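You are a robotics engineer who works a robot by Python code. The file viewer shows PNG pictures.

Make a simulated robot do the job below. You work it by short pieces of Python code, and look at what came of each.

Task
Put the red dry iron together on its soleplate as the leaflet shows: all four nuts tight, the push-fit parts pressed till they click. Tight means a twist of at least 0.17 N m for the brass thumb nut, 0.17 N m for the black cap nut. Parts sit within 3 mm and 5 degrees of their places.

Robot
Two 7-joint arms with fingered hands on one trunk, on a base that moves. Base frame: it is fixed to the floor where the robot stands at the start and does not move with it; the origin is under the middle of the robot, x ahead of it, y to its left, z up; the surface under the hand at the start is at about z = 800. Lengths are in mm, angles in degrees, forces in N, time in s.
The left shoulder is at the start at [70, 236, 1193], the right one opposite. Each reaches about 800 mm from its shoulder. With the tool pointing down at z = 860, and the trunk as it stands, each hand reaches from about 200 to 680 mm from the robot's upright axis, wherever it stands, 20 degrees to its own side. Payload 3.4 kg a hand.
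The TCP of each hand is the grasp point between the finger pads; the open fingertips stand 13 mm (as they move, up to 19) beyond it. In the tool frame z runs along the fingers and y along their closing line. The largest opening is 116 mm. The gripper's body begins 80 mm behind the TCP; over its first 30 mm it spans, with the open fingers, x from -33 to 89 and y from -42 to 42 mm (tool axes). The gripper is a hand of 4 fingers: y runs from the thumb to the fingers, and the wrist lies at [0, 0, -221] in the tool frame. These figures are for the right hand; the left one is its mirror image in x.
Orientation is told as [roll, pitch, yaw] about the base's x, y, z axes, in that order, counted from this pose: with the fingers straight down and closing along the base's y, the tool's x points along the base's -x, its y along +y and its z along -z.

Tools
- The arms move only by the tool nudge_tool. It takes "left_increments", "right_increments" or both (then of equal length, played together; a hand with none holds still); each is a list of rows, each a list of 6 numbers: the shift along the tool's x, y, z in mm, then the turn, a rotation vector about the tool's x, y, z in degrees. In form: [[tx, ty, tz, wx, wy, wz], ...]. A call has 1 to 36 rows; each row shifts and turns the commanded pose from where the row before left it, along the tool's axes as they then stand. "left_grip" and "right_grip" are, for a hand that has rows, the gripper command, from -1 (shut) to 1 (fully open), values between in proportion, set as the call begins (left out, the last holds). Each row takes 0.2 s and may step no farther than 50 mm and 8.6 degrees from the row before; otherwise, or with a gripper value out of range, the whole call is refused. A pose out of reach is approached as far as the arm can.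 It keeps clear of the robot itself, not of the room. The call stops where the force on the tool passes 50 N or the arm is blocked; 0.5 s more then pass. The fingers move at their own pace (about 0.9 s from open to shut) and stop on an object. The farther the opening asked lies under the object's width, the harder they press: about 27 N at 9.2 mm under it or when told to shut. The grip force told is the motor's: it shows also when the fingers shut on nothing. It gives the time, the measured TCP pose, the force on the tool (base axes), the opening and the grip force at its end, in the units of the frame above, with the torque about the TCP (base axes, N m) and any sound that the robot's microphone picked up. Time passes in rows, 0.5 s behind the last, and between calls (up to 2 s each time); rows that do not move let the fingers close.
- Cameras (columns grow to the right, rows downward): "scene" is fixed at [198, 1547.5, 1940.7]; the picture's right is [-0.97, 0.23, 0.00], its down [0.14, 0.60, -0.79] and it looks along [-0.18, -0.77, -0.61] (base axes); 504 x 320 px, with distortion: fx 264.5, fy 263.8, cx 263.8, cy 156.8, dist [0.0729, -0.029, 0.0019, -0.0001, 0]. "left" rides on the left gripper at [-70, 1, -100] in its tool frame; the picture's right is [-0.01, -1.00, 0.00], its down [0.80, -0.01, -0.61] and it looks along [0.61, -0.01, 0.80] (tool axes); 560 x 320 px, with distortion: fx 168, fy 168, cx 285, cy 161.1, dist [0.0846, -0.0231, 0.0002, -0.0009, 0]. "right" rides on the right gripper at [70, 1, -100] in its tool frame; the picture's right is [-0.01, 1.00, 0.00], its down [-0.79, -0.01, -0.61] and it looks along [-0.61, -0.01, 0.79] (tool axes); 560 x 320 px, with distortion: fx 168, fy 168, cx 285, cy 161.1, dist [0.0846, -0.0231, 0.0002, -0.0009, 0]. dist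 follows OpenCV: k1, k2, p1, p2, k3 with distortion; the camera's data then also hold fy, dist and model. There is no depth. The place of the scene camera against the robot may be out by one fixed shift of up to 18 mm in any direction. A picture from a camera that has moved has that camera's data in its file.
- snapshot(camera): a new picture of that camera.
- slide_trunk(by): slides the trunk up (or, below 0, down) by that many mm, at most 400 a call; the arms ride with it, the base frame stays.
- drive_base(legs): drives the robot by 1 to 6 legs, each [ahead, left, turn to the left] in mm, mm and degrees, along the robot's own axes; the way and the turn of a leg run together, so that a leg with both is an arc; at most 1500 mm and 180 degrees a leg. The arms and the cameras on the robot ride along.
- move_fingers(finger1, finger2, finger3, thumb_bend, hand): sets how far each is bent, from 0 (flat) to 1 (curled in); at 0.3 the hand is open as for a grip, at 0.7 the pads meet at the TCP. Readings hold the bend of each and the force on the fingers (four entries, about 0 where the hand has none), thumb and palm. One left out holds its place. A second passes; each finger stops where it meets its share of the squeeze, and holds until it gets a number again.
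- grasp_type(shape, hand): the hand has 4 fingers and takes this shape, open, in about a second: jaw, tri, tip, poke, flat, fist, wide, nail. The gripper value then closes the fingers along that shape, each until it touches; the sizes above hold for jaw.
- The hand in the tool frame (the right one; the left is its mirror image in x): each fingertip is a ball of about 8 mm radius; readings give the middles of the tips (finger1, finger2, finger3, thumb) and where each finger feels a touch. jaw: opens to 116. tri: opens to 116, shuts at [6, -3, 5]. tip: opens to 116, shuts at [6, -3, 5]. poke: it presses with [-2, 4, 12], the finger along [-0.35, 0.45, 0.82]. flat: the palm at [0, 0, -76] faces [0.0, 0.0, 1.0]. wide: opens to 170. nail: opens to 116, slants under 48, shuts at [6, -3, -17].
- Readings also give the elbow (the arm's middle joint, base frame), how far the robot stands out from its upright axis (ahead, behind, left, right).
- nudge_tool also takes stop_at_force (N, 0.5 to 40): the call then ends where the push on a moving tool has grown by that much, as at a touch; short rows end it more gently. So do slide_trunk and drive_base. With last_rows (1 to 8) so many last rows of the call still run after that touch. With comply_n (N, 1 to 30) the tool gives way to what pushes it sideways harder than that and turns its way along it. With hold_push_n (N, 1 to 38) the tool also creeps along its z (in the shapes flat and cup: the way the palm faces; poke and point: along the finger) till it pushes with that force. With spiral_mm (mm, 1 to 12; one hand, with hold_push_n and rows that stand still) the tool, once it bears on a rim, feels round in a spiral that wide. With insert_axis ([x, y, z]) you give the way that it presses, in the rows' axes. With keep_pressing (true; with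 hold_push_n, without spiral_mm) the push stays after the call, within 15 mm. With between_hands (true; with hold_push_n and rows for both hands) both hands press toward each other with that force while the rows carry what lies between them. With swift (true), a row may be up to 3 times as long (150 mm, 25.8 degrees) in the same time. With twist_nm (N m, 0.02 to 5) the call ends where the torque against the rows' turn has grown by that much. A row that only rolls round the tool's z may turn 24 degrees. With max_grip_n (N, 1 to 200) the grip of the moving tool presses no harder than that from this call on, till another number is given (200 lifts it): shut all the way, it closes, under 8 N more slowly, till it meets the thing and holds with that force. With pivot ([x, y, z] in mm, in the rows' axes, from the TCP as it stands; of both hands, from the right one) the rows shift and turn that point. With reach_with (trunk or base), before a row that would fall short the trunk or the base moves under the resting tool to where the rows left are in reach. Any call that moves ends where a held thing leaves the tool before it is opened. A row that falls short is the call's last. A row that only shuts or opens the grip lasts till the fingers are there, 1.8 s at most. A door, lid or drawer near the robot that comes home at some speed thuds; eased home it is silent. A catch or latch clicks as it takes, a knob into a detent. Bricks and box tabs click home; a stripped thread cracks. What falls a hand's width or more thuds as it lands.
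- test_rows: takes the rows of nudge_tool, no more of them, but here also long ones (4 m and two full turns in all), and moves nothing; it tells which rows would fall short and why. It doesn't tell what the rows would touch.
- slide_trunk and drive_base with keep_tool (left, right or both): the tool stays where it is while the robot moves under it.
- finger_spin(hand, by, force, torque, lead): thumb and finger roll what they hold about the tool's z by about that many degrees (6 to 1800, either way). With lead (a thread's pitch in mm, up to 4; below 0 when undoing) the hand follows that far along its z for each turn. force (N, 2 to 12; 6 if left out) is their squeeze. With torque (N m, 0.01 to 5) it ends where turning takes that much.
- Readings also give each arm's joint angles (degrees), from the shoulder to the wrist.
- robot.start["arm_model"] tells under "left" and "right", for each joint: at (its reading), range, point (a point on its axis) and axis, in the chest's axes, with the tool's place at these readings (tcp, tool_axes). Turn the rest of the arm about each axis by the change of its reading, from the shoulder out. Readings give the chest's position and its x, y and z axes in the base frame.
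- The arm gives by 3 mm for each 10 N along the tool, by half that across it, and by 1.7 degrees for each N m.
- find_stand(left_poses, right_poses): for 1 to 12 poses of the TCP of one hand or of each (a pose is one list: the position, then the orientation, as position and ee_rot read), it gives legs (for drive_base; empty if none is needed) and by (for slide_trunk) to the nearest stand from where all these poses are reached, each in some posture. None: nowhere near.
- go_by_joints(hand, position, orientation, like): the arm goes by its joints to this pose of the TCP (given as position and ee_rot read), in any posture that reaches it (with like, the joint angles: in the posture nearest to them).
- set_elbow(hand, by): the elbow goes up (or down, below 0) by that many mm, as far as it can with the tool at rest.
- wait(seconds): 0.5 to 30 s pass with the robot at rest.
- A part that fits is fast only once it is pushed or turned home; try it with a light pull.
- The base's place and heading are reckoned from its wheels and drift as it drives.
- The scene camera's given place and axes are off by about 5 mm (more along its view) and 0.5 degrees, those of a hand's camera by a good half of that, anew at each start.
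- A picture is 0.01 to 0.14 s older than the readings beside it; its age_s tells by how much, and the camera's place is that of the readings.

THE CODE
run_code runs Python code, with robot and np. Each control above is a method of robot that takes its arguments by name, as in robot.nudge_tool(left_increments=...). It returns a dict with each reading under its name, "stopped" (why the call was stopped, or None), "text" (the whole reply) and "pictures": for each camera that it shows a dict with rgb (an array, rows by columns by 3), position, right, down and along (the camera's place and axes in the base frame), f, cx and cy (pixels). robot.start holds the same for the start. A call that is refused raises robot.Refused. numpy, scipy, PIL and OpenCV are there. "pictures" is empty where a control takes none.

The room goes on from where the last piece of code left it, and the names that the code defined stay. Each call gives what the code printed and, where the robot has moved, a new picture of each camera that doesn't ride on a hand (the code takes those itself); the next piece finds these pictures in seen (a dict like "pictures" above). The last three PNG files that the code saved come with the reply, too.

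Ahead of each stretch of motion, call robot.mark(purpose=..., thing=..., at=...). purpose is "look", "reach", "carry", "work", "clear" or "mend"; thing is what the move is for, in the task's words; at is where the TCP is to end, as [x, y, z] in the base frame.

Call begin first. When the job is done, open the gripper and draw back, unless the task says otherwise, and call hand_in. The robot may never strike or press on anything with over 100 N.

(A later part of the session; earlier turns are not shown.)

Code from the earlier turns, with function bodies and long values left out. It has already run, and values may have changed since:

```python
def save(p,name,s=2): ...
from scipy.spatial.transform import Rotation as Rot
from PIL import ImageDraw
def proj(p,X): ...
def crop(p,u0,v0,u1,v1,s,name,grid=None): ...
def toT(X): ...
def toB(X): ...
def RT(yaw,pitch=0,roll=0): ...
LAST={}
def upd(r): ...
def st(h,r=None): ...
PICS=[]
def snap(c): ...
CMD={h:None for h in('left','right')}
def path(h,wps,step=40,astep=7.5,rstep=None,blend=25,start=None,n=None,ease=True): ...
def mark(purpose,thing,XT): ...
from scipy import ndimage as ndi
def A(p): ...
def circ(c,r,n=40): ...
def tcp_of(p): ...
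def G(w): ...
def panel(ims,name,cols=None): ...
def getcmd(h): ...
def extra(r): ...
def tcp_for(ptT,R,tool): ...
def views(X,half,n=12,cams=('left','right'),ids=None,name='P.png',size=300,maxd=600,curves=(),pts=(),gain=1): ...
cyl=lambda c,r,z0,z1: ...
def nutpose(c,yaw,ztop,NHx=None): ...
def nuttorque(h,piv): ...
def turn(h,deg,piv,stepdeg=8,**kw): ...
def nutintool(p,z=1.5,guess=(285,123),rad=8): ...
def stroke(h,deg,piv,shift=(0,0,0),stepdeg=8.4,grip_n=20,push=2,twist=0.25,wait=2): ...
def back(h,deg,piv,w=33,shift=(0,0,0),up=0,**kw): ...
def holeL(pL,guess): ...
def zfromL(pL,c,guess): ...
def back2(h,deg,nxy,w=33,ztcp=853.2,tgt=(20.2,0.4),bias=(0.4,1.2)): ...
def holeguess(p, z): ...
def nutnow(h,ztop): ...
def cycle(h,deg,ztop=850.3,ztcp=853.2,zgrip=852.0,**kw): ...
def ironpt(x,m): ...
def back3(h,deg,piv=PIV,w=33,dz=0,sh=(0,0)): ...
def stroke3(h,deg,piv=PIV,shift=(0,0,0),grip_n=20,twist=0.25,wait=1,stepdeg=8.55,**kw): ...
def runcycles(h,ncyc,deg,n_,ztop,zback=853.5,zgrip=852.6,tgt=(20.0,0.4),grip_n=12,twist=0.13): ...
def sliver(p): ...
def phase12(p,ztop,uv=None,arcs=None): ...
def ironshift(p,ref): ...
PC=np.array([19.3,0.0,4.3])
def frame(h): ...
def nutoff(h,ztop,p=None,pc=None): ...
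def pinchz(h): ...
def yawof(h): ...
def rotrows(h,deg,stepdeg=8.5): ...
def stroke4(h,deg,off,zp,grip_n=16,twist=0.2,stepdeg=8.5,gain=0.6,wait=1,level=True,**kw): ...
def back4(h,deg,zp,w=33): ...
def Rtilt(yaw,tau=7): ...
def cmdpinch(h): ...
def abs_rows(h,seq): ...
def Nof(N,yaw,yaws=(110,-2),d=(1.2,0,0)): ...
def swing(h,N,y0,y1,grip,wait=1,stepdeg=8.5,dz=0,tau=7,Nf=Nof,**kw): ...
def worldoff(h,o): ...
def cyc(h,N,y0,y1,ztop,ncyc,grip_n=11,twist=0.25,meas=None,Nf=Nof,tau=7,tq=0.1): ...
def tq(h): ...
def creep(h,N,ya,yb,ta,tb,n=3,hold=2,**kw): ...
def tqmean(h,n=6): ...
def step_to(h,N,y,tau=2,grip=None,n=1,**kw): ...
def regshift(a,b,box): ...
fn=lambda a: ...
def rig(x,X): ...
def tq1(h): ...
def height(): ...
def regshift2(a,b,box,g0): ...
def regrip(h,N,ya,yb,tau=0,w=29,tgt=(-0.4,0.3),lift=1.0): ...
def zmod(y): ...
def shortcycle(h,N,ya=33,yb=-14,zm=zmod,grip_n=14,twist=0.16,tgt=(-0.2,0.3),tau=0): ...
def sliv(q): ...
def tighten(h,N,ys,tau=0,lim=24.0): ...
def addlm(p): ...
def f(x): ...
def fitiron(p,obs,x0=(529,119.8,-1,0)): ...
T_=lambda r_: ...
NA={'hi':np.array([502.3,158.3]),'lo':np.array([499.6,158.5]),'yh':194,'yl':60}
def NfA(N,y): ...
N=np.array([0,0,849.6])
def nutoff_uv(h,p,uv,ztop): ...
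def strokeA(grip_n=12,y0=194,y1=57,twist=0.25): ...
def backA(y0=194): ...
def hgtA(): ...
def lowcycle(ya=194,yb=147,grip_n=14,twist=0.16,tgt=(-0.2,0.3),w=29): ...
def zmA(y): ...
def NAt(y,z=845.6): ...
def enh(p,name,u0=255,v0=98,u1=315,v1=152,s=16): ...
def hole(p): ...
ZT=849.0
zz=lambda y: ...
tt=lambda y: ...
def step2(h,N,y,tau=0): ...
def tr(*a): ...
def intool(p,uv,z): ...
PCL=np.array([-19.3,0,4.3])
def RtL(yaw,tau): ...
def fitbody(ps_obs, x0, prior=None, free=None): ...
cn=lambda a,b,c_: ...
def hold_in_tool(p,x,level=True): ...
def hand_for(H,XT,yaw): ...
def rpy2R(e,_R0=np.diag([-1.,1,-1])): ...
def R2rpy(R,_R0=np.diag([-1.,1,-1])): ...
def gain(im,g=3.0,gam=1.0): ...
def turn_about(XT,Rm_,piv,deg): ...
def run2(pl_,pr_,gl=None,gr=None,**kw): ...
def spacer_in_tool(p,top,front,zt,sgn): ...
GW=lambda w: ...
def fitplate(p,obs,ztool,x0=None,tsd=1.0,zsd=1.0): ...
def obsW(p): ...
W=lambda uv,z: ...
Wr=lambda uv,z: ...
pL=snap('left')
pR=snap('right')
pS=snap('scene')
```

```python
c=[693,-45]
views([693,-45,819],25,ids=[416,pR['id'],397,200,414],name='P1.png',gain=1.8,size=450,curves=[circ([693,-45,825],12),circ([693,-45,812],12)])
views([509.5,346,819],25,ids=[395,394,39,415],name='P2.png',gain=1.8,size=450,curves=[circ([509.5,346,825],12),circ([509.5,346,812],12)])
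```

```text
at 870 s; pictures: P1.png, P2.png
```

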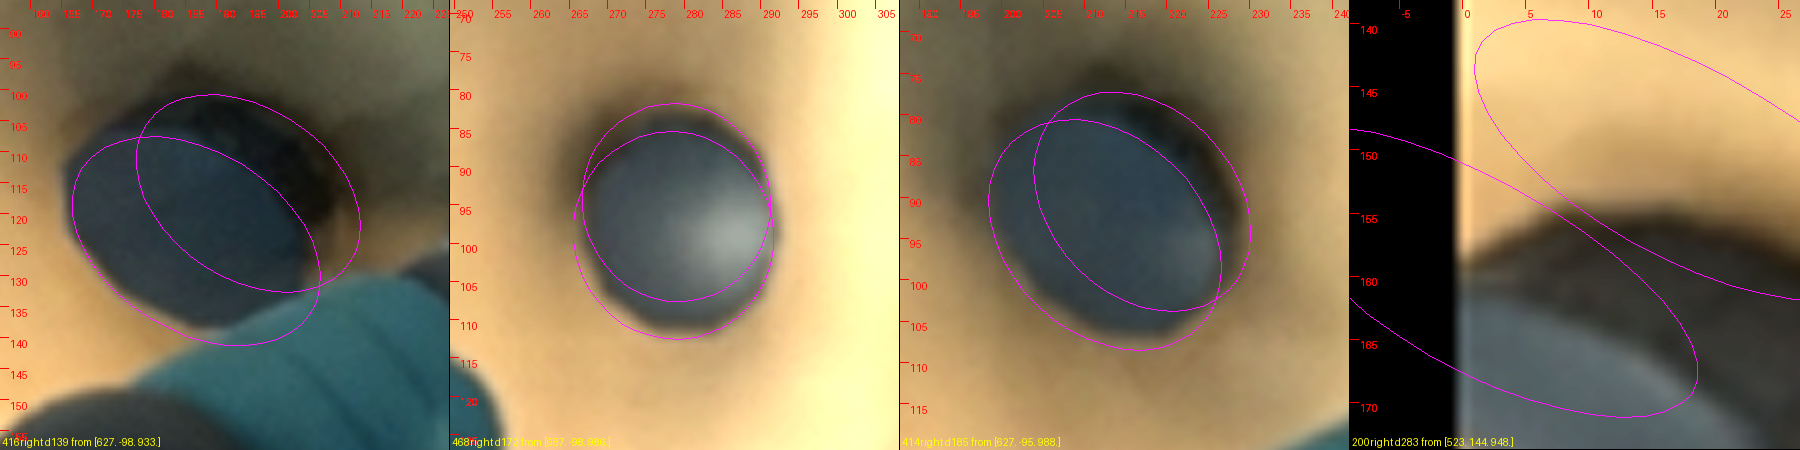

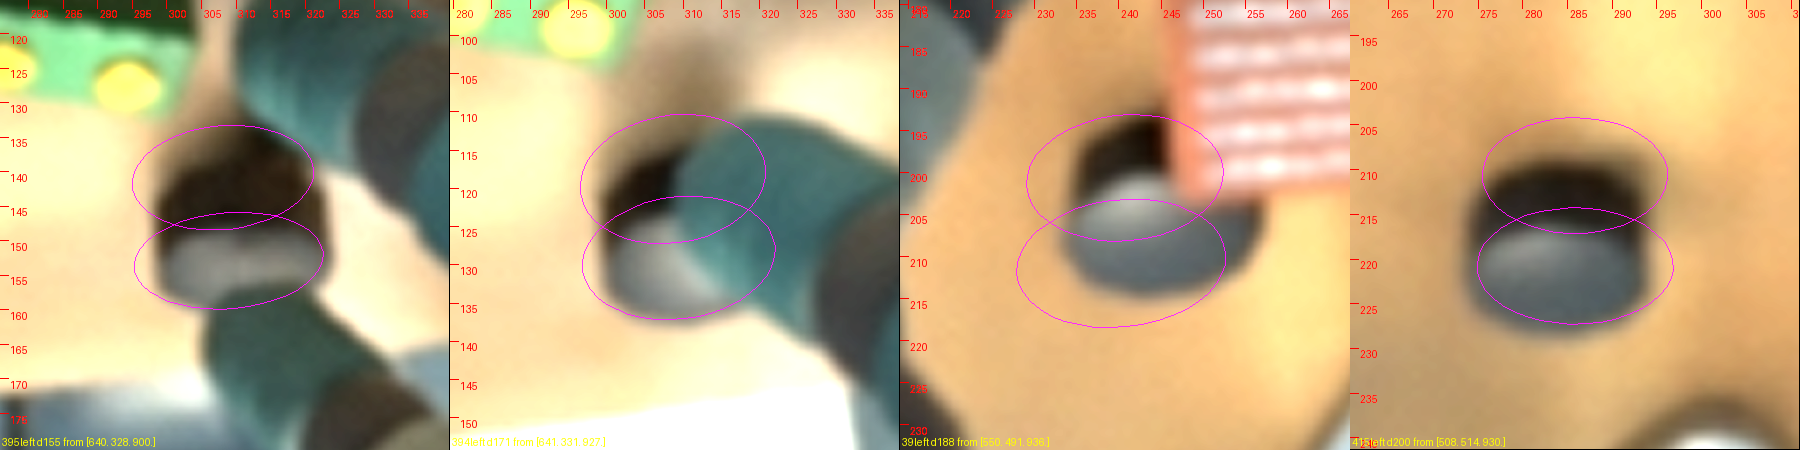

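```python
from scipy.optimize import least_squares
from scipy.spatial import ConvexHull
def prism_pts(c,ztop,hh,r,ph,ns=12,axis=None):
    t=np.radians(ph)+np.arange(ns)*2*np.pi/ns
    top=np.c_[c[0]+r*np.cos(t),c[1]+r*np.sin(t),np.full(ns,ztop)]
    return np.r_[top,top-[0,0,hh]]
def hullpoly(q,P):
    w=proj(q,toB(P)); H=ConvexHull(w); return w[H.vertices]
def sdist(poly,E):
    a=poly; b=np.roll(poly,-1,0); d=b-a; n=np.c_[d[:,1],-d[:,0]]; n/=np.linalg.norm(n,axis=1)[:,None]
    return np.max(((E[:,None,:]-a[None])*n[None]).sum(2),1)
def edges(p,poly,rng=3.0,ch=(1,0.3,-0.3),minc=6,nsamp=72,sign=1):
    g=ndi.spline_filter(p['rgb'].astype(float)@np.array(ch,float),3)
    a=poly; b=np.roll(poly,-1,0); d=b-a; L=np.linalg.norm(d,axis=1); n=np.c_[d[:,1],-d[:,0]]/L[:,None]; cl=np.r_[0,np.cumsum(L)]; E=[];W=[]
    for s in np.linspace(0,cl[-1],nsamp,endpoint=False):
        i=np.searchsorted(cl,s,side='right')-1; x=a[i]+d[i]*(s-cl[i])/L[i]; ts=np.arange(-rng,rng+.01,0.2); w=x+ts[:,None]*n[i]
        pr=sign*ndi.map_coordinates(g,[w[:,1],w[:,0]],order=3,prefilter=False); gr=np.gradient(pr,0.2); k=np.argmax(gr)
        if gr[k]<minc or k<2 or k>len(ts)-3: continue
        ww=np.clip(gr-0.7*gr[k],0,None); E.append(x+n[i]*(ts*ww).sum()/ww.sum()); W.append(gr[k])
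    return np.array(E),np.array(W)
def showE(p,poly,E,s=10,gn=1.6,pad=8):
    box=np.r_[poly.min(0)-pad,poly.max(0)+pad]; c=(box[:2]+box[2:])/2; hw=max(box[2:]-box[:2])/2; box=np.r_[c-hw,c+hw]; s=450/(2*hw)
    im=gain(crop(p,*box,s+1e-6,None,5),gn); d=ImageDraw.Draw(im,'RGBA'); uv=(np.r_[poly,poly[:1]]-box[:2])*s; d.line([tuple(x) for x in uv],fill=(255,0,255,200))
    for e in (E-box[:2])*s: d.ellipse([e[0]-1.5,e[1]-1.5,e[0]+1.5,e[1]+1.5],fill=(0,255,0,255))
    return im.resize((450,450))
ps=[PICS[416],PICS[414],pR]
best=None
for ph0 in (0,10,20):
    x=np.array([693,-45.5,824,11.5,11.5,ph0])
    for it in range(4):
        Es=[edges(p,hullpoly(A(p),prism_pts(x[:2],x[2],x[3],x[4],x[5])),rng=3.5 if it<2 else 2,minc=8)[0] for p in ps]
        f=lambda x:np.concatenate([sdist(hullpoly(A(p),prism_pts(x[:2],x[2],x[3],x[4],x[5])),E) for p,E in zip(ps,Es)])
        s_=least_squares(f,x,loss='cauchy',f_scale=0.4); x=s_.x
    print(x.round(2),s_.cost)
    if best is None or s_.cost<best[0]: best=(s_.cost,x,Es)
_,x,Es=best
panel([showE(p,hullpoly(A(p),prism_pts(x[:2],x[2],x[3],x[4],x[5])),E) for p,E in zip(ps,Es)],'P1.png',3)
```

```text
[692.2 -46.7 826.1   7.6  12.2   1. ] 10.813509448915541
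[692.2 -46.7 826.1   7.8  12.2   1.2] 11.21788570017253
[692.2 -46.7 826.1   7.6  12.3  30.9] 11.319712323487613
at 870 s; pictures: P1.png
```

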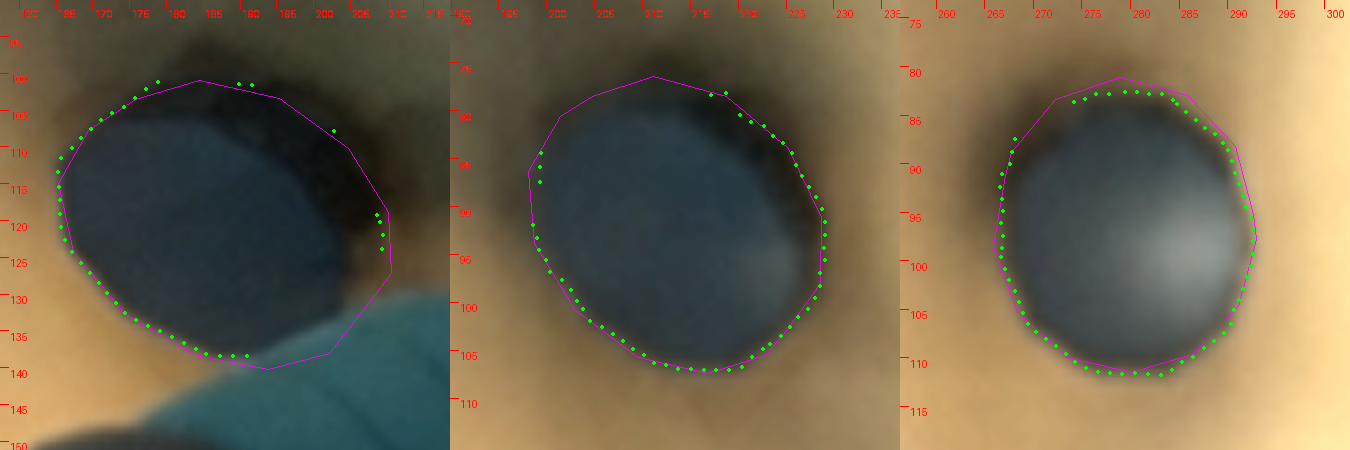

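```python
print('ZT',ZT,'N',N,'NA',NA)
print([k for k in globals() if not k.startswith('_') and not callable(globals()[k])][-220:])
print(LAST['right_fingertips'])
print({k:v for k,v in robot.start['arm_model']['right'].items()} if isinstance(robot.start['arm_model']['right'],dict) else robot.start['arm_model']['right'])
views([880,-40,900],130,n=8,name='P1.png',size=450)
```

```text
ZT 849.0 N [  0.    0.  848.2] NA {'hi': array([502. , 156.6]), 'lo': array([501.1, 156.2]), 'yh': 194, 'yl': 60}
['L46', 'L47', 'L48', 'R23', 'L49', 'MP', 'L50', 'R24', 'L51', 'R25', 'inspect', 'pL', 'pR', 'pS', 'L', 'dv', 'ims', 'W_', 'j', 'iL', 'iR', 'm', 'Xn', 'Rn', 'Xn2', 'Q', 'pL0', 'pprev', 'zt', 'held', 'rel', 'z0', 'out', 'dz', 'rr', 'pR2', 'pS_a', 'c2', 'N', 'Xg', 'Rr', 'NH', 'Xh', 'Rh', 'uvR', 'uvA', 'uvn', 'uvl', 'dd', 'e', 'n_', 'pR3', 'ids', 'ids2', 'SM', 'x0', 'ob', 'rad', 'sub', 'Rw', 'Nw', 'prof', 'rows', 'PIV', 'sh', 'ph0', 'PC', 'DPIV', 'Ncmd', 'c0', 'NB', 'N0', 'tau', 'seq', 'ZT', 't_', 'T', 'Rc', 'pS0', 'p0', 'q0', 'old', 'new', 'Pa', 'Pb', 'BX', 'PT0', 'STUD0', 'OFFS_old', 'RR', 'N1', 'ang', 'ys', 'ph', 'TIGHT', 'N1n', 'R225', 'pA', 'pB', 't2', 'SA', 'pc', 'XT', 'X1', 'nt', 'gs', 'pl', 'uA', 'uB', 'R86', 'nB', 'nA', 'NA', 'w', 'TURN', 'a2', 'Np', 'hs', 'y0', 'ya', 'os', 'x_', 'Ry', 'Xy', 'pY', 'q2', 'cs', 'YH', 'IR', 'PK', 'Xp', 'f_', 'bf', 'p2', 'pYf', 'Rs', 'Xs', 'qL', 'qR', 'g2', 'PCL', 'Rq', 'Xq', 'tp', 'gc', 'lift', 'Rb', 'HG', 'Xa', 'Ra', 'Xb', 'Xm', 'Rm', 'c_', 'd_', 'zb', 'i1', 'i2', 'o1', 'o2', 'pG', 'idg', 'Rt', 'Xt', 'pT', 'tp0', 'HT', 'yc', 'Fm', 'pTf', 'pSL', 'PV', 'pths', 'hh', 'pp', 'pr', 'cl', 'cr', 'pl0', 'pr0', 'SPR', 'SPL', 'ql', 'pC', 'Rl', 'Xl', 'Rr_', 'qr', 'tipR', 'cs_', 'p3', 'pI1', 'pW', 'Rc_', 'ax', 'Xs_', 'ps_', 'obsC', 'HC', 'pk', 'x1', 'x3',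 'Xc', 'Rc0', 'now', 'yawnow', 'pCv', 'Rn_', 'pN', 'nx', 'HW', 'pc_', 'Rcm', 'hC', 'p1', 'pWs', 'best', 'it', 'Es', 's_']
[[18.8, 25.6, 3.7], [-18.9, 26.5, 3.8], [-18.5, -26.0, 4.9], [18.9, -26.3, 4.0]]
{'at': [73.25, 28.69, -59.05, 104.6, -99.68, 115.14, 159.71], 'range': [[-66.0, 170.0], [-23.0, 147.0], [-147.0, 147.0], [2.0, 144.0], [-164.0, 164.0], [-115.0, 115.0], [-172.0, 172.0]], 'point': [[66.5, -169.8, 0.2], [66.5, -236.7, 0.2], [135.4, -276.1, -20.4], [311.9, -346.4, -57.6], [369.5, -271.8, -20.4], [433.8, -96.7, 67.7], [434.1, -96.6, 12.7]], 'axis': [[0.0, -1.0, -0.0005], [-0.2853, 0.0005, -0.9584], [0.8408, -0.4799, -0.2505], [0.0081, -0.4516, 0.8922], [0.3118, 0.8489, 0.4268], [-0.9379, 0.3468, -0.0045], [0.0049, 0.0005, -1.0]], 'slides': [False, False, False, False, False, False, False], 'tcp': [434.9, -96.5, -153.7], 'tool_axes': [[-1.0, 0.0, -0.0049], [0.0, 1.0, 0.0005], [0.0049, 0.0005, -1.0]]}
at 870 s; pictures: P1.png
```

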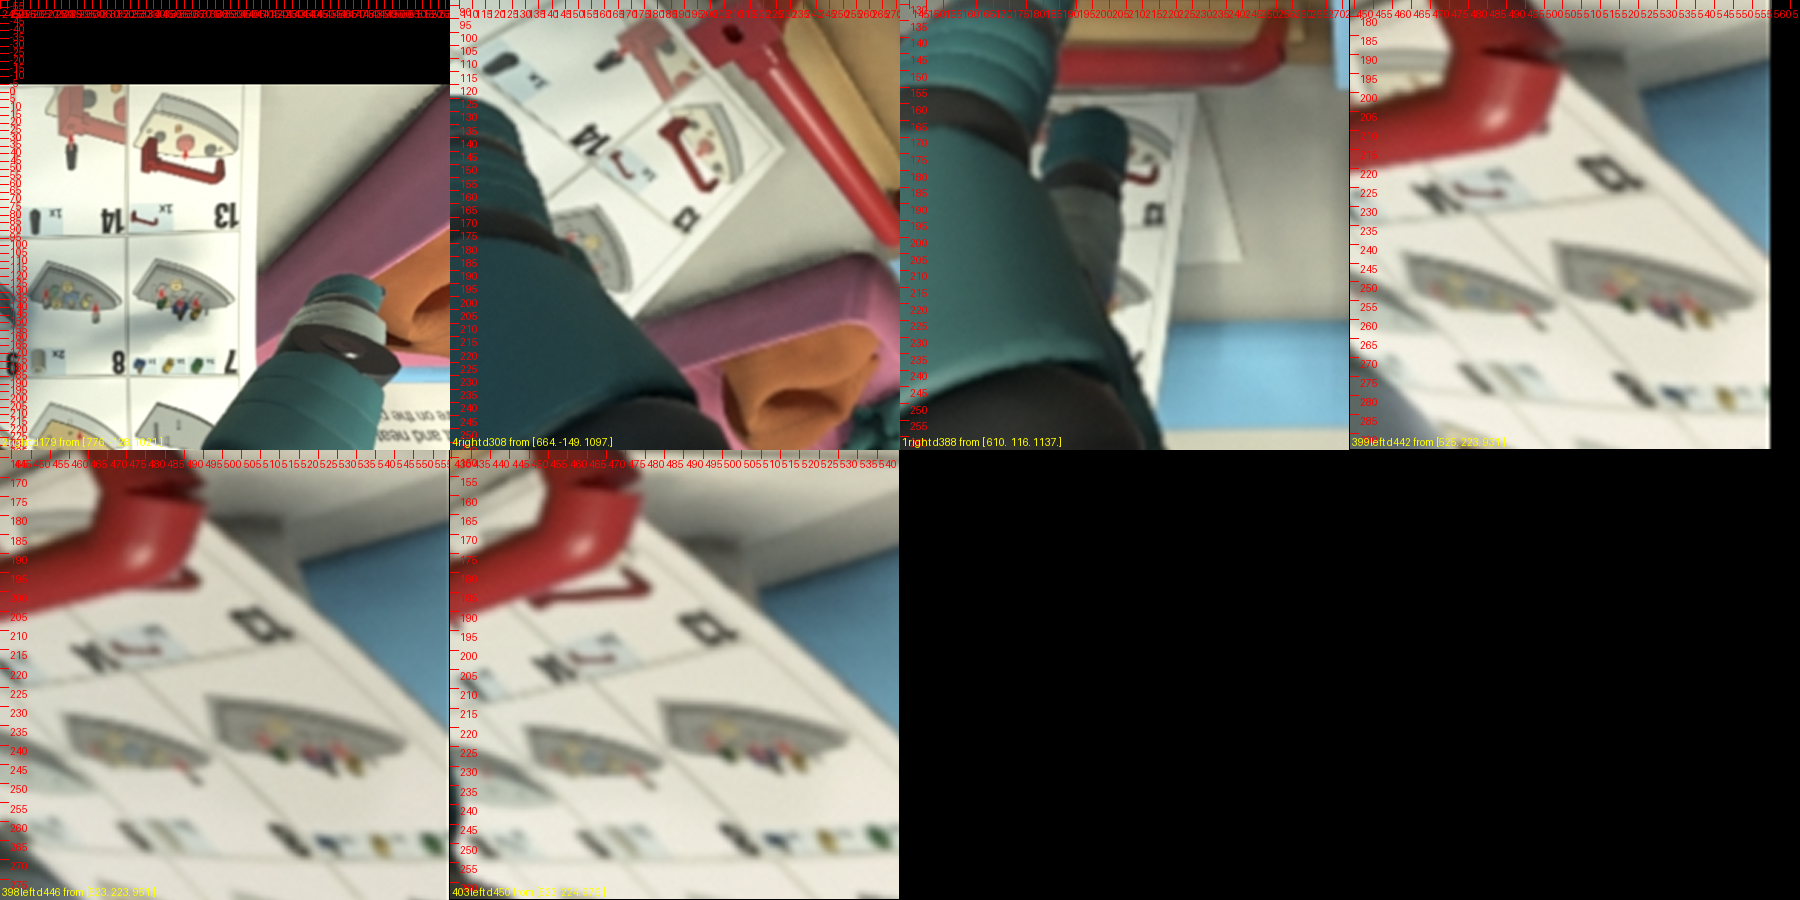

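```python
mark('reach','black cap nuts',[692.3,-27.2,848])
r=upd(robot.grasp_type(shape='tip',hand='left')); CMD['left']=None; CMD['right']=None
RLn=RT(150); XLn=tcp_for([509.5,346,885],RLn,PCL)
RRn=RT(90); XRn=tcp_for([692.3,-46.6,842],RRn,PC)
pl_=path('left',[([525,250,915],RT(120)),(XLn,RLn)],step=35)
pr_=path('right',[(XRn,RRn)],n=len(pl_))
r=run2(pl_,pr_,gl=G(37))
pL=snap('left'); pR2=snap('right'); save(pL,'l.png',3); save(pR2,'r.png',3)
```

```text
left t 873.9 T [526.5 336.9 886.1] rpyT [  0.2  -0.1 150. ] F [ 0.1  0.  -0.7] Tq [-0.01, -0.0, 0.02] w 38.3 ff 0.2 [0.0, 0.0, 0.0, 0.0, 0.1, 0.1] q [45.0, 48.0, -82.0, 132.0, -129.0, 90.0, 141.0] stopped None
right t 873.9 T [694.3 -25.8 846.7] rpyT [ 0.1 -0.2 89.8] F [-0.8  0.1 -0.4] Tq [-0.01, 0.04, 0.0] w 37.2 ff 0.0 [0.0, 0.0, 0.0, 0.0, 0.0, 0.0] q [56.0, 50.0, -81.0, 95.0, -114.0, 75.0, 46.0] stopped None
at 874 s; pictures: scene, l.png, r.png
```

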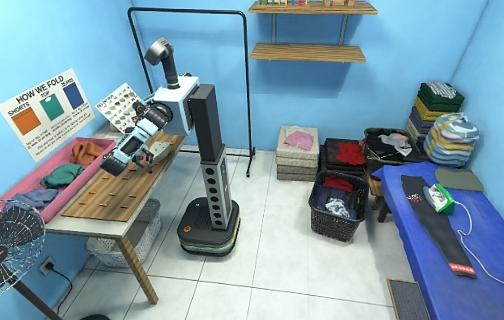

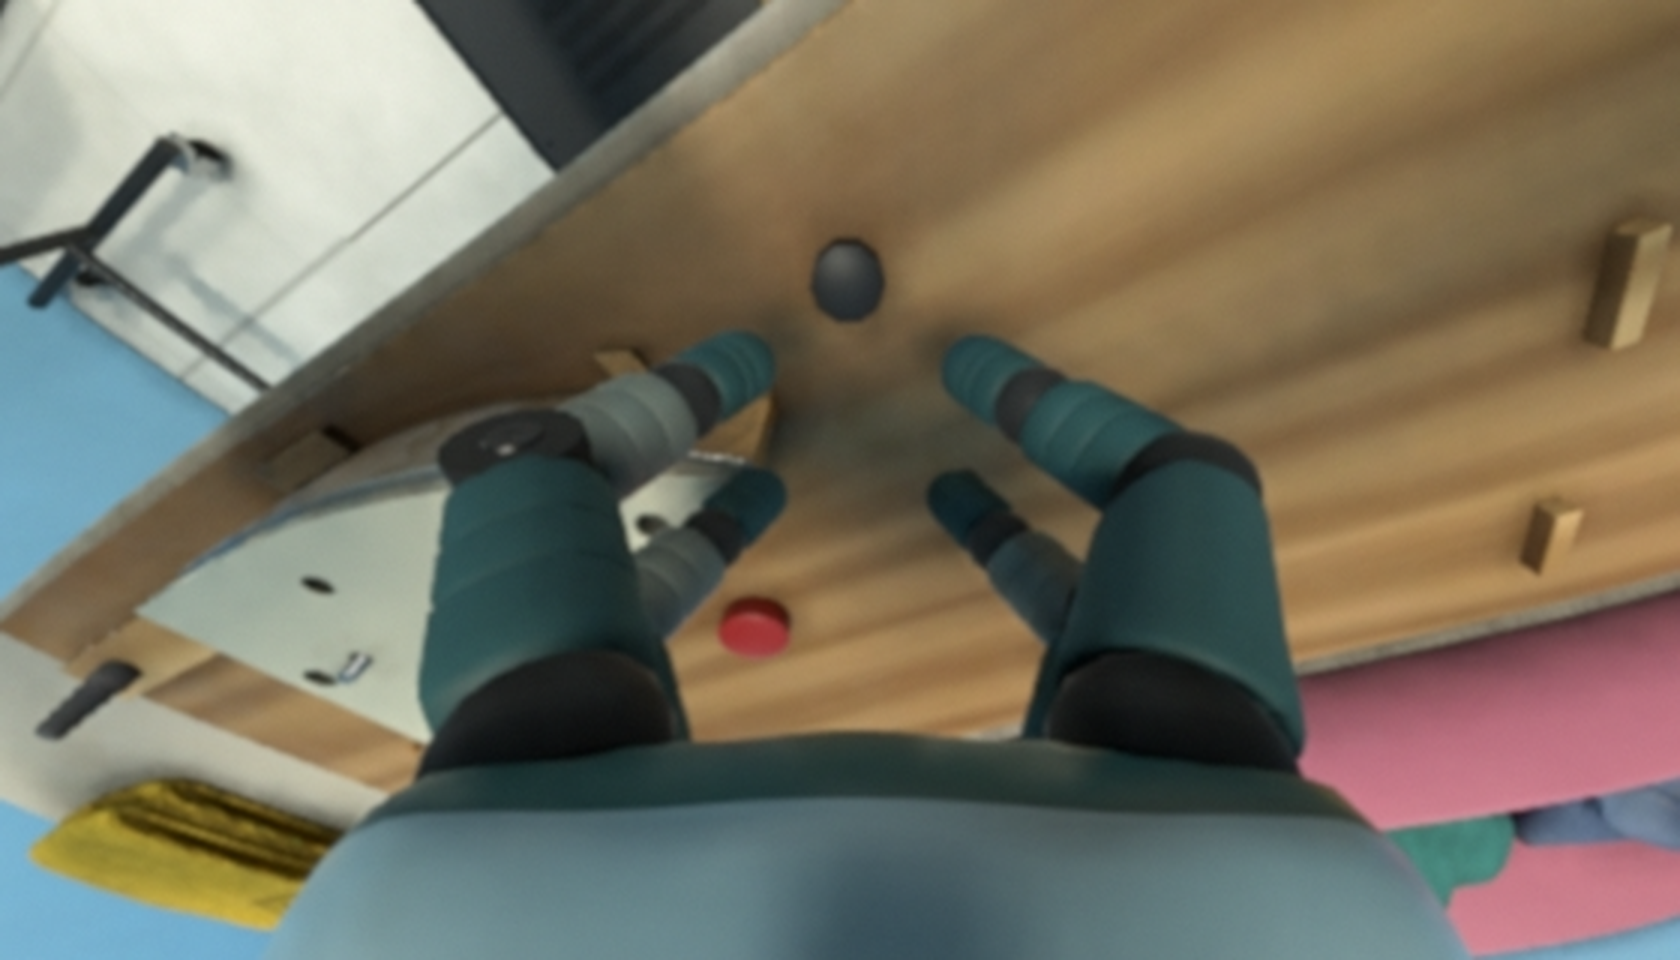

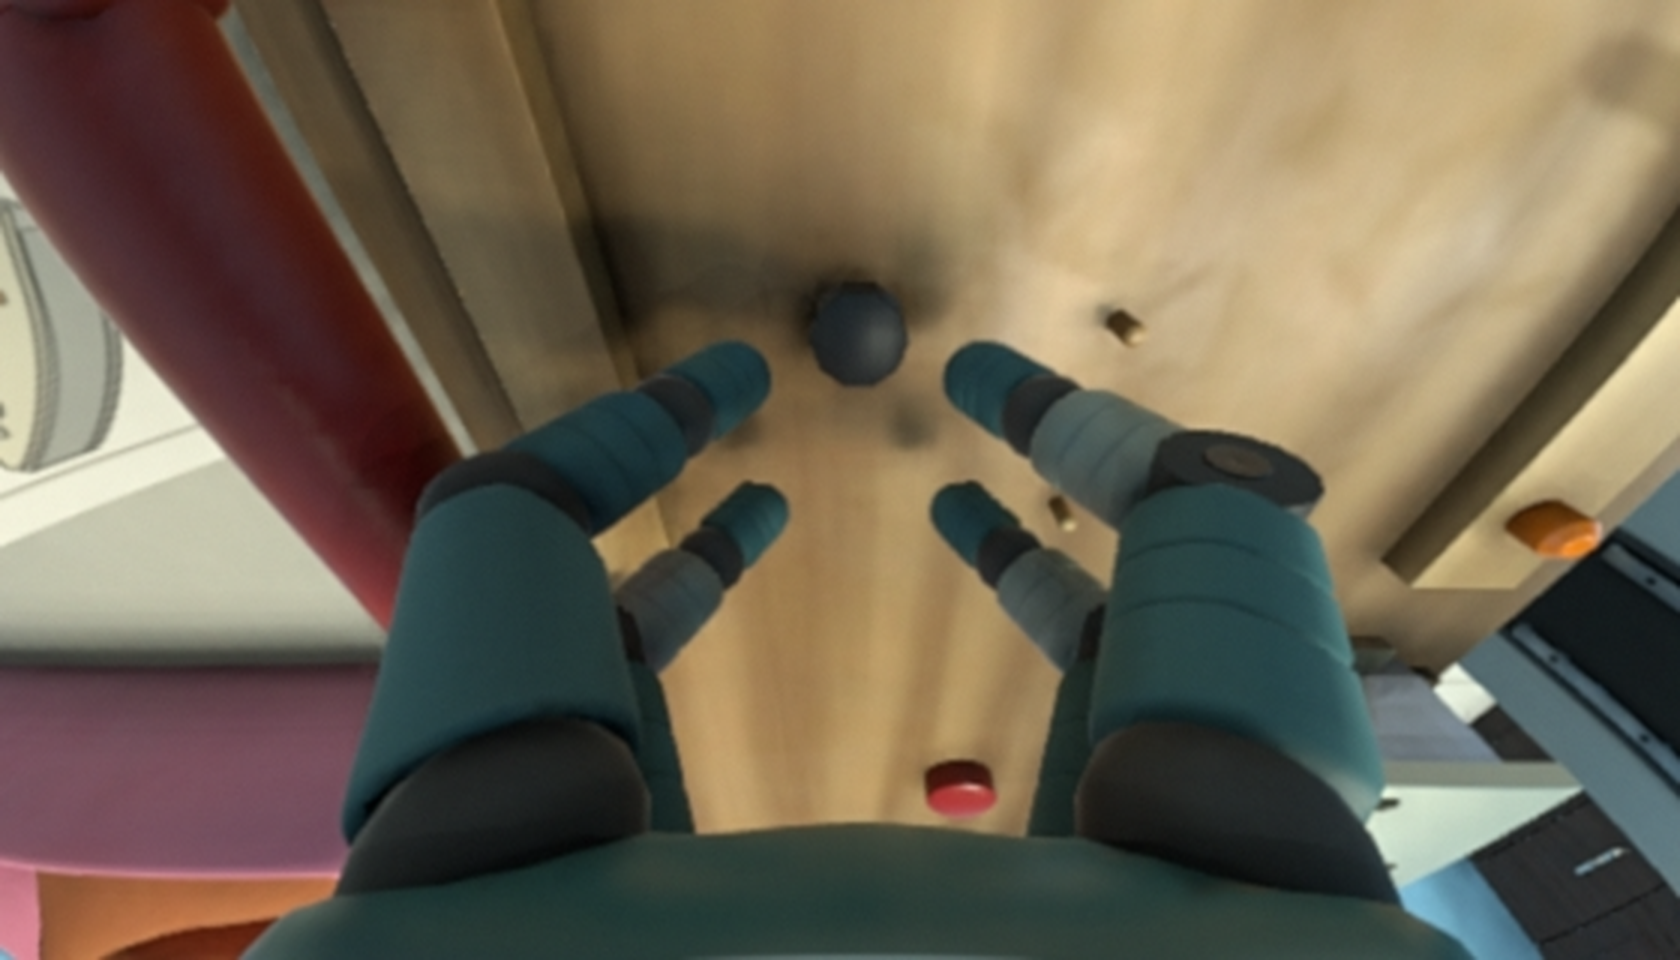

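```python
def capfit(p,c0,ztop,hh=10,r=12.0,free_z=False,free_r=False,ch=(1,0.3,-0.3),minc=6,mask=None,show=None,phs=(0,10,20),rng0=3.5):
    best=None; q=A(p)
    for ph0 in phs:
        x=np.array([c0[0],c0[1],ph0,0.])
        mk=lambda x:hullpoly(q,prism_pts(x[:2],ztop+x[3]*free_z,hh,r+x[3]*free_r,x[2]))
        for it in range(4):
            E,W=edges(p,mk(x),rng=rng0 if it<2 else 2,ch=ch,minc=minc)
            if mask is not None: E=E[mask(E)]
            s_=least_squares(lambda x:np.r_[sdist(mk(x),E),0.01*x[3]],x,loss='cauchy',f_scale=0.3); x=s_.x
        c_=s_.cost/len(E)
        if best is None or c_<best[0]: best=(c_,x,E,mk(x))
    if show is not None: show.append(showE(p,best[3],best[2]))
    return best[1],round(best[0],3),len(best[2])
ims=[]
for p,c0 in ((pR,[692.3,-46.5]),(pR2,[692.3,-46.5]),(pL,[509.5,346])):
    for zt in (822,824,826):
        x,c_,n_=capfit(p,c0,zt,free_r=True,show=ims if zt==824 else None); t,R=tcp_of(p); print(p['id'],zt,x.round(2),c_,n_,'tcp',toT(t))
panel(ims,'P1.png',3)
```

```text
468 822 [692.3 -44.5   5.5   0.1] 0.025 70 tcp [687.6 -28.1 886.1]
468 824 [692.2 -45.1   4.9  -0. ] 0.025 71 tcp [687.6 -28.1 886.1]
468 826 [692.1 -45.7   5.1  -0.2] 0.025 71 tcp [687.6 -28.1 886.1]
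471 822 [692.2 -43.5  24.6   0.3] 0.03 61 tcp [693.3 -25.2 846.7]
Traceback (most recent call last):
  File "code321", line 9, in capfit
    s_=least_squares(lambda x:np.r_[sdist(mk(x),E),0.01*x[3]],x,loss='cauchy',f_scale=0.3); x=s_.x
  File "code321", line 9, in <lambda>
    s_=least_squares(lambda x:np.r_[sdist(mk(x),E),0.01*x[3]],x,loss='cauchy',f_scale=0.3); x=s_.x
                                          ~~^^^
  File "code321", line 5, in <lambda>
    mk=lambda x:hullpoly(q,prism_pts(x[:2],ztop+x[3]*free_z,hh,r+x[3]*free_r,x[2]))
                ~~~~~~~~^^^^^^^^^^^^^^^^^^^^^^^^^^^^^^^^^^^^^^^^^^^^^^^^^^^^^^^^^^^
  File "code318", line 8, in hullpoly
    w=proj(q,toB(P)); H=ConvexHull(w); return w[H.vertices]
                        ~~~~~~~~~~^^^
ValueError: Points cannot contain NaN
at 874 s; pictures: none, as the robot has not moved
```

```python
def capfit(p,c0,ztop,hh=10,r=12.0,free_z=False,free_r=False,ch=(1,0.3,-0.3),minc=6,mask=None,show=None,phs=(0,10,20),rng0=3.5):
    best=None; q=A(p); c0=np.array(c0[:2],float)
    for ph0 in phs:
        x=np.array([0,0,ph0,0.])
        mk=lambda x:hullpoly(q,prism_pts(c0+x[:2],ztop+x[3]*free_z,hh,r+x[3]*free_r,x[2]))
        for it in range(4):
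            E,W=edges(p,mk(x),rng=rng0 if it<2 else 2,ch=ch,minc=minc)
            if mask is not None: E=E[mask(E)]
            s_=least_squares(lambda x:np.r_[sdist(mk(x),E),0.01*x[3]],x,loss='cauchy',f_scale=0.3,bounds=([-12,-12,-90,-9],[12,12,90,9]),x_scale=[1,1,10,1]); x=s_.x
        c_=s_.cost/len(E)
        if best is None or c_<best[0]: best=(c_,x,E,mk(x))
    if show is not None: show.append(showE(p,best[3],best[2]))
    x=best[1].copy(); x[:2]+=c0; x[2]%=30
    return x,round(best[0],3),len(best[2])
ims=[]
for p,c0 in ((pR,[692.3,-45]),(pR2,[692.3,-44.5]),(pL,[509.5,346])):
    for zt in (822,824,826):
        x,c_,n_=capfit(p,c0,zt,free_r=True,show=ims if zt==824 else None); t,R=tcp_of(p); print(p['id'],zt,np.round(x,2).tolist(),c_,n_,'tcp',toT(t))
panel(ims,'P1.png',3)
```

```text
468 822 [692.26, -44.47, 5.23, 0.13] 0.025 71 tcp [687.6 -28.1 886.1]
468 824 [692.2, -45.1, 5.21, -0.02] 0.026 71 tcp [687.6 -28.1 886.1]
468 826 [692.15, -45.74, 4.77, -0.17] 0.026 71 tcp [687.6 -28.1 886.1]
471 822 [692.21, -43.35, 8.33, 0.18] 0.027 61 tcp [693.3 -25.2 846.7]
471 824 [692.19, -44.12, 9.04, -0.05] 0.025 60 tcp [693.3 -25.2 846.7]
471 826 [692.19, -44.91, 8.33, -0.26] 0.029 62 tcp [693.3 -25.2 846.7]
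470 822 [509.44, 342.62, 6.36, -0.1] 0.012 72 tcp [527.4 337.3 886.6]
470 824 [508.97, 342.93, 6.28, -0.25] 0.012 72 tcp [527.4 337.3 886.6]
470 826 [508.49, 343.24, 4.48, -0.39] 0.012 72 tcp [527.4 337.3 886.6]
at 874 s; pictures: P1.png
```

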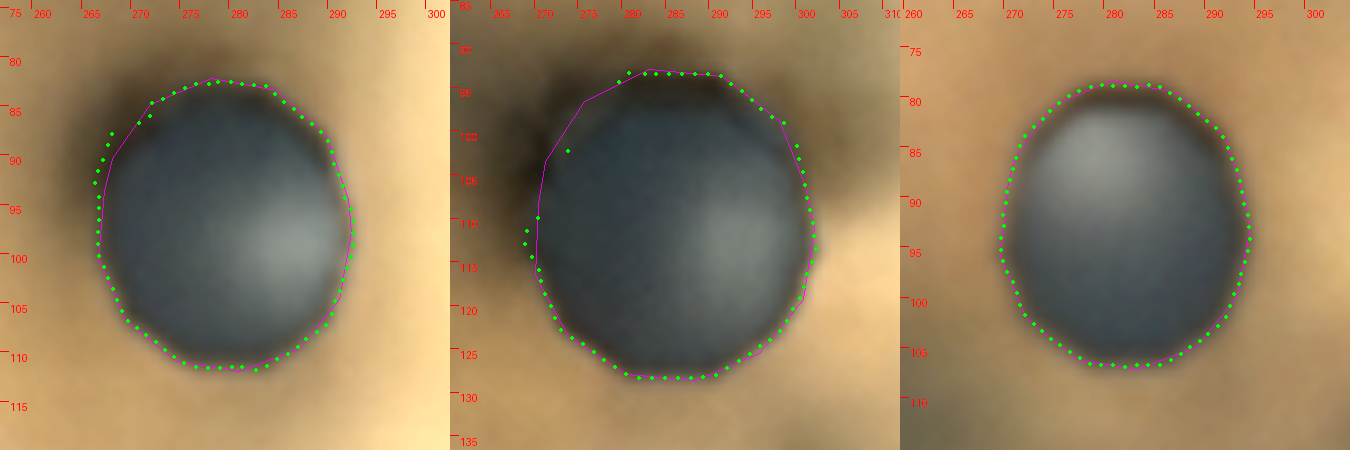

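```python
h='right'
pc,Rc=getcmd(h); Nc=toT(pc+Rc@PC); print(Nc)
Rg=Rtilt(83,3); Ng=np.array([Nc[0],Nc[1]+0.3,824.0])
mark('reach','black cap nut',tcp_for(Ng-[0,0,3],Rg,PC))
wp=[(Nc,Rc)]
seq=[(Nc+(Ng-Nc)*f,Rtilt(90-7*f,3*f)) for f in (0.3,0.6,0.85,1)]+[(Ng-[0,0,k],Rg) for k in (1.2,2.4,3.4,4.4,5.2)]
r=upd(robot.nudge_tool(right_increments=abs_rows(h,seq),right_grip=G(33),stop_at_force=2.5)); CMD[h]=None; st(h); extra(r)
print('pinch z',pinchz(h),'cmd',cmdpinch(h))
p=snap(h); ims=[]; x,c_,n_=capfit(p,[692.2,-44],823,show=ims); t,R=tcp_of(p); print(x,c_,n_,'in tool',R.T@(toB([x[0],x[1],820.5])-t))
panel(ims+[gain(crop(p,226,80,346,200,3.75,None,10),1.4)],'P1.png',2)
```

```text
[693.3 -45.5 843.7]
right t 876.0 T [696.  -26.6 827.9] rpyT [ 0.1 -2.8 82.9] F [ 0.5 -0.   1.4] Tq [-0.0, -0.02, 0.0] w 31.8 ff 0.1 [0.0, 0.0, 0.0, 0.0, 0.1, 0.0] q [53.0, 50.0, -80.0, 92.0, -113.0, 70.0, 50.0] stopped stopped in row 8 (right hand): the force on the tool changed by as much as was asked; the commanded pose now lies on the row's line, as far along as the tool got
pinch z 822.6623395938304 cmd [693.4 -44.3 822.3]
[692.3 -43.9  27.    0. ] 0.055 57 in tool [17.7  0.8  6.6]
at 876 s; pictures: scene, P1.png
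```

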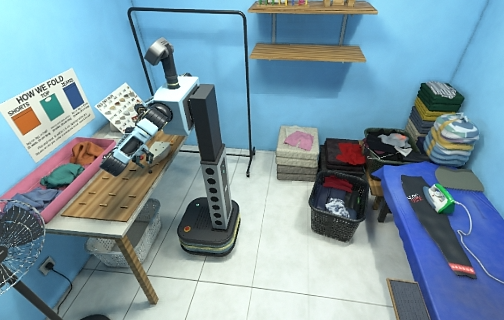

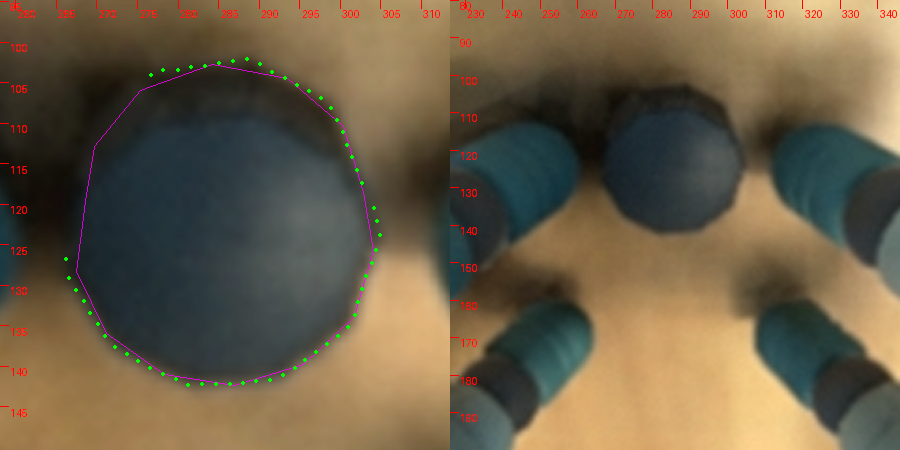

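```python
pG0=p
def topfit(p,c0,ztop,r=12.0,hh=11,show=None,maskside=True):
    q=A(p); best=None
    gb=None
    for ph0 in (0,10,20):
        x=np.array([c0[0],c0[1],ztop,ph0])
        for it in range(4):
            poly=hullpoly(q,prism_pts(x[:2],x[2],0.001,r,x[3])); c=poly.mean(0)
            E1,_=edges(p,poly,rng=2.5,ch=(1,0.3,-0.3),minc=6); E2,_=edges(p,poly,rng=2.5,ch=(-0.3,0.3,1),minc=3,sign=-1)
            E1=E1[E1[:,1]>c[1]-1]; E2=E2[E2[:,1]<c[1]-8] if len(E2) else np.zeros((0,2)); E=np.r_[E1,E2]
            s_=least_squares(lambda x:sdist(hullpoly(q,prism_pts(x[:2],x[2],0.001,r,x[3])),E),x,loss='cauchy',f_scale=0.3,x_scale=[1,1,3,10],bounds=([c0[0]-8,c0[1]-8,ztop-12,-90],[c0[0]+8,c0[1]+8,ztop+12,90])); x=s_.x
        if best is None or s_.cost/len(E)<best[0]: best=(s_.cost/len(E),x,E)
    x=best[1]; x[3]%=30
    if show is not None: show.append(showE(p,hullpoly(q,prism_pts(x[:2],x[2],0.001,r,x[3])),best[2],pad=12))
    return x,round(best[0],3)
ims=[]
for p in (pR2,pG0):
    x,c_=topfit(p,[692.2,-44],824,show=ims); print(np.round(x,2).tolist(),c_)
    zs=[]
    for zb in np.arange(805,820,0.5):
        w=hullpoly(A(p),prism_pts(x[:2],zb,0.001,12,x[3])); zs.append((zb,round(w[:,1].min(),1)))
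    print(zs[::3])
panel(ims,'P1.png',2)
```

```text
[692.29, -43.53, 822.82, 26.87] 0.034
[(np.float64(805.0), np.float64(90.0)), (np.float64(806.5), np.float64(90.6)), (np.float64(808.0), np.float64(91.2)), (np.float64(809.5), np.float64(91.7)), (np.float64(811.0), np.float64(92.3)), (np.float64(812.5), np.float64(92.9)), (np.float64(814.0), np.float64(93.5)), (np.float64(815.5), np.float64(94.1)), (np.float64(817.0), np.float64(94.8)), (np.float64(818.5), np.float64(95.4))]
[692.44, -44.52, 824.25, 6.93] 0.026
[(np.float64(805.0), np.float64(97.9)), (np.float64(806.5), np.float64(98.7)), (np.float64(808.0), np.float64(99.5)), (np.float64(809.5), np.float64(100.4)), (np.float64(811.0), np.float64(101.3)), (np.float64(812.5), np.float64(102.1)), (np.float64(814.0), np.float64(103.0)), (np.float64(815.5), np.float64(104.0)), (np.float64(817.0), np.float64(104.9)), (np.float64(818.5), np.float64(105.9))]
at 876 s; pictures: P1.png
```

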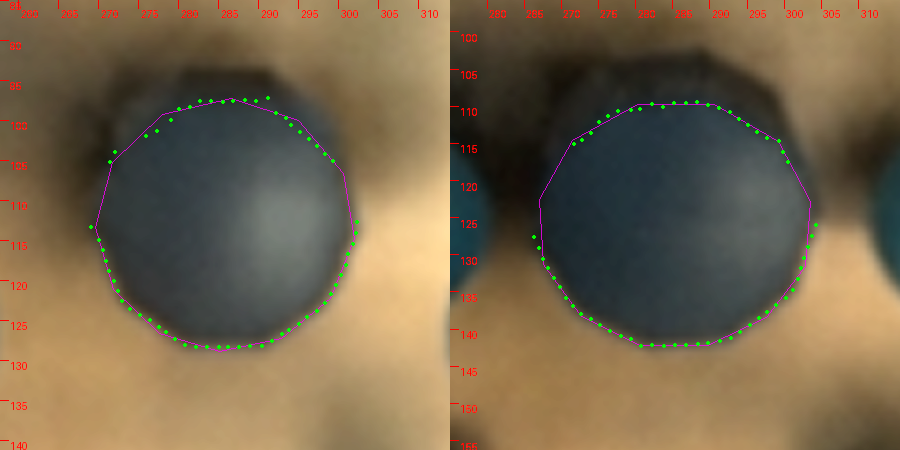

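```python
mark('carry','black cap nut',tcp_for([693.4,-44.3,835],Rg,PC))
N0_=cmdpinch(h); Rc=getcmd(h)[1]
r=upd(robot.nudge_tool(right_increments=abs_rows(h,[(N0_,Rc)]*2),right_grip=-1,max_grip_n=10)); CMD[h]=None; st(h); extra(r)
p=snap(h); pG1=p
r=upd(robot.nudge_tool(right_increments=abs_rows(h,[(N0_+[0,0,k],Rc) for k in (3,9,18)]))); CMD[h]=None; st(h); extra(r); print(LAST['right_fingertips'])
p=snap(h); pG2=p
panel([gain(crop(q,246,90,326,170,7,None,10),1.5) for q in (pG0,pG1,pG2)],'P1.png',3)
```

```text
right t 877.5 T [695.8 -26.5 828. ] rpyT [ 0.1 -2.8 82.9] F [ 0.3 -0.4  0.1] Tq [-0.0, 0.01, 0.0] w 13.6 ff 8.0 [0.3, 0.1, 0.1, 0.0, 0.3, 0.1] q [53.0, 50.0, -80.0, 92.0, -113.0, 70.0, 50.0] stopped None
right t 878.9 T [695.1 -25.8 843.8] rpyT [ 0.  -2.8 82.9] F [ 0.2 -0.2 -0.1] Tq [0.0, -0.01, 0.01] w 14.7 ff 9.9 [8.8, 0.0, 0.0, 0.1, 8.6, 0.0] q [54.0, 51.0, -79.0, 95.0, -112.0, 72.0, 51.0] stopped None
[[19.0, 15.6, 4.6], [-19.0, 7.1, 4.1], [-18.4, -3.9, 4.3], [18.1, -18.3, 4.1]]
at 879 s; pictures: scene, P1.png
```

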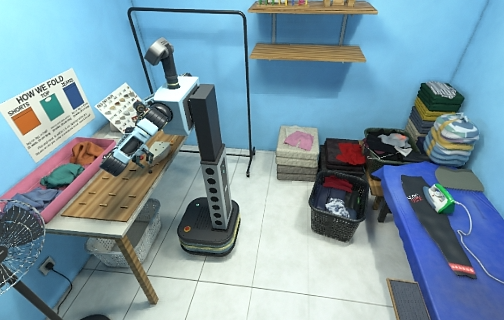

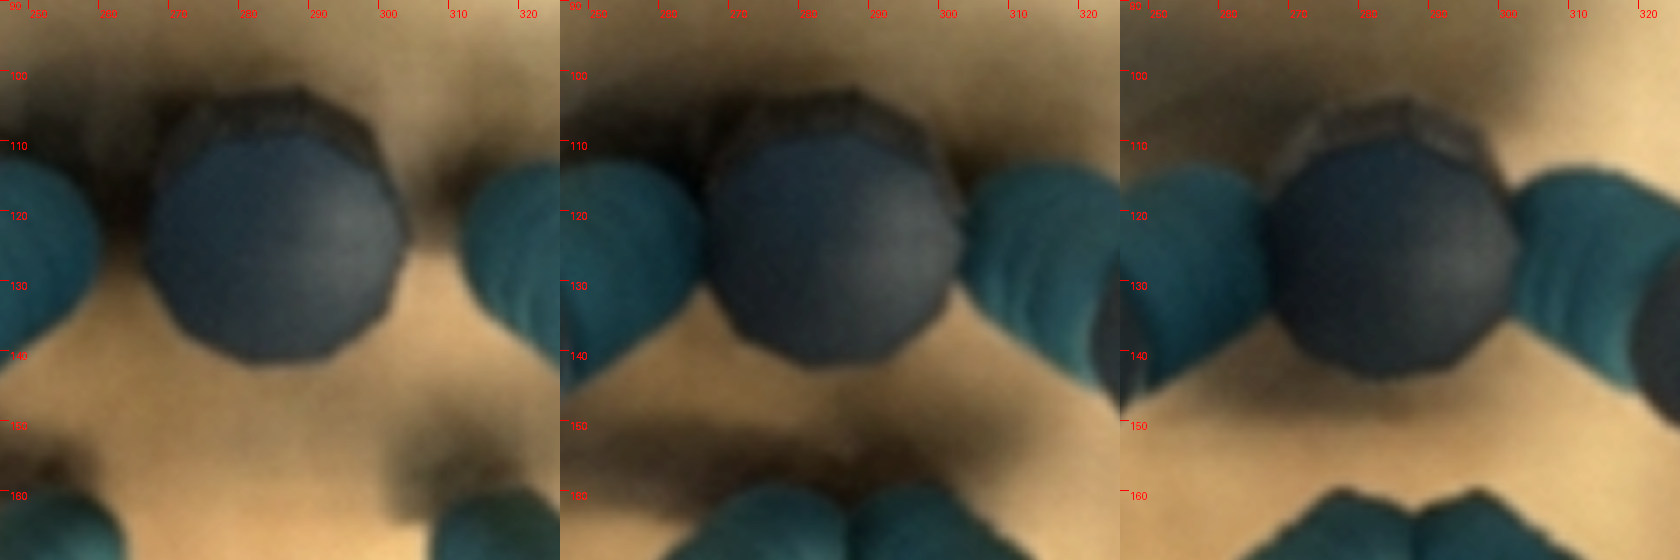

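```python
def nutmodel(x,r=12.0,hh=12.0,ns=10):
    # x: centre of top face (T), tilt about u, tilt about v, phase
    t=np.radians(x[5])+np.arange(ns)*2*np.pi/ns; Rm=Rot.from_rotvec([x[3],x[4],0],degrees=True).as_matrix()
    top=np.c_[r*np.cos(t),r*np.sin(t),0*t]; return x[:3]+top@Rm.T, x[:3]+(top-[0,0,hh])@Rm.T, x[:3]+Rm@[0,0,-hh]
def nutfit(p,X0,zsd=3,tsd=6,show=None,ch=(1,0.3,-0.3),side=False,ph_list=(0,12,24),minc=6,rng0=3):
    q=A(p); best=None; X0=np.array(X0,float)
    for ph0 in ph_list:
        x=np.r_[X0,0,0,ph0]
        for it in range(4):
            tp_,bt_,_=nutmodel(x); P1=hullpoly(q,np.r_[tp_,bt_]); P2=hullpoly(q,tp_); c=P2.mean(0); rg=rng0 if it<2 else 1.8
            E1,_=edges(p,P1,rng=rg,ch=ch,minc=minc,nsamp=90); E2,_=edges(p,P2,rng=2,ch=(-0.5,0.2,1),minc=2.5,sign=-1)
            if not side: E1=E1[(E1[:,1]>c[1]+8)|(E1[:,1]<c[1]-14)]
            E2=E2[E2[:,1]<c[1]-10] if len(E2) else np.zeros((0,2))
            def f(x):
                tp_,bt_,_=nutmodel(x); return np.r_[sdist(hullpoly(q,np.r_[tp_,bt_]),E1),0.7*sdist(hullpoly(q,tp_),E2),0.3*(x[2]-X0[2])/zsd,0.3*x[3]/tsd,0.3*x[4]/tsd]
            s_=least_squares(f,x,loss='cauchy',f_scale=0.35,x_scale=[1,1,2,5,5,10],bounds=(np.r_[X0-10,-30,-30,-90],np.r_[X0+10,30,30,90])); x=s_.x
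        c_=s_.cost/(len(E1)+len(E2))
        if best is None or c_<best[0]: best=(c_,x,np.r_[E1,E2])
    c_,x,E=best; x[5]%=36; tp_,bt_,B=nutmodel(x)
    if show is not None:
        show.append(showE(p,np.r_[hullpoly(q,np.r_[tp_,bt_]),hullpoly(q,np.r_[tp_,bt_])[:1],hullpoly(q,tp_),hullpoly(q,tp_)[:1]],E,pad=8))
    t,R=tcp_of(p)
    return dict(x=x,B=B,cost=round(c_,3),top_tool=R.T@(toB(x[:3])-t),bot_tool=R.T@(toB(B)-t))
def pr_fit(f): print('top',np.round(f['x'][:3],1).tolist(),'tilt',np.round(f['x'][3:5],1).tolist(),'ph',round(f['x'][5],1),'bottom',np.round(f['B'],1).tolist(),'| tool top',np.round(f['top_tool'],1).tolist(),'bot',np.round(f['bot_tool'],1).tolist(),f['cost'])
ims=[]
for p in (pG0,pG1,pG2):
    t,R=tcp_of(p); f=nutfit(p,toT(t+R@[17.5,0.7,2.5]),show=ims); pr_fit(f)
panel(ims,'P1.png',3)
```

```text
top [692.4, -44.5, 824.1] tilt [2.0, 0.7] ph 35.3 bottom [692.3, -44.1, 812.1] | tool top [18.1, 0.5, 3.0] bot [18.3, 0.7, 15.0] 0.008
top [692.7, -44.8, 824.8] tilt [2.9, 0.3] ph 0.2 bottom [692.6, -44.2, 812.8] | tool top [18.3, 0.0, 2.4] bot [18.3, 0.2, 14.4] 0.013
top [693.0, -41.7, 842.6] tilt [2.9, 1.8] ph 2.8 bottom [692.6, -41.1, 830.6] | tool top [17.6, -0.1, 1.5] bot [17.6, 0.4, 13.4] 0.017
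at 879 s; pictures: P1.png
```

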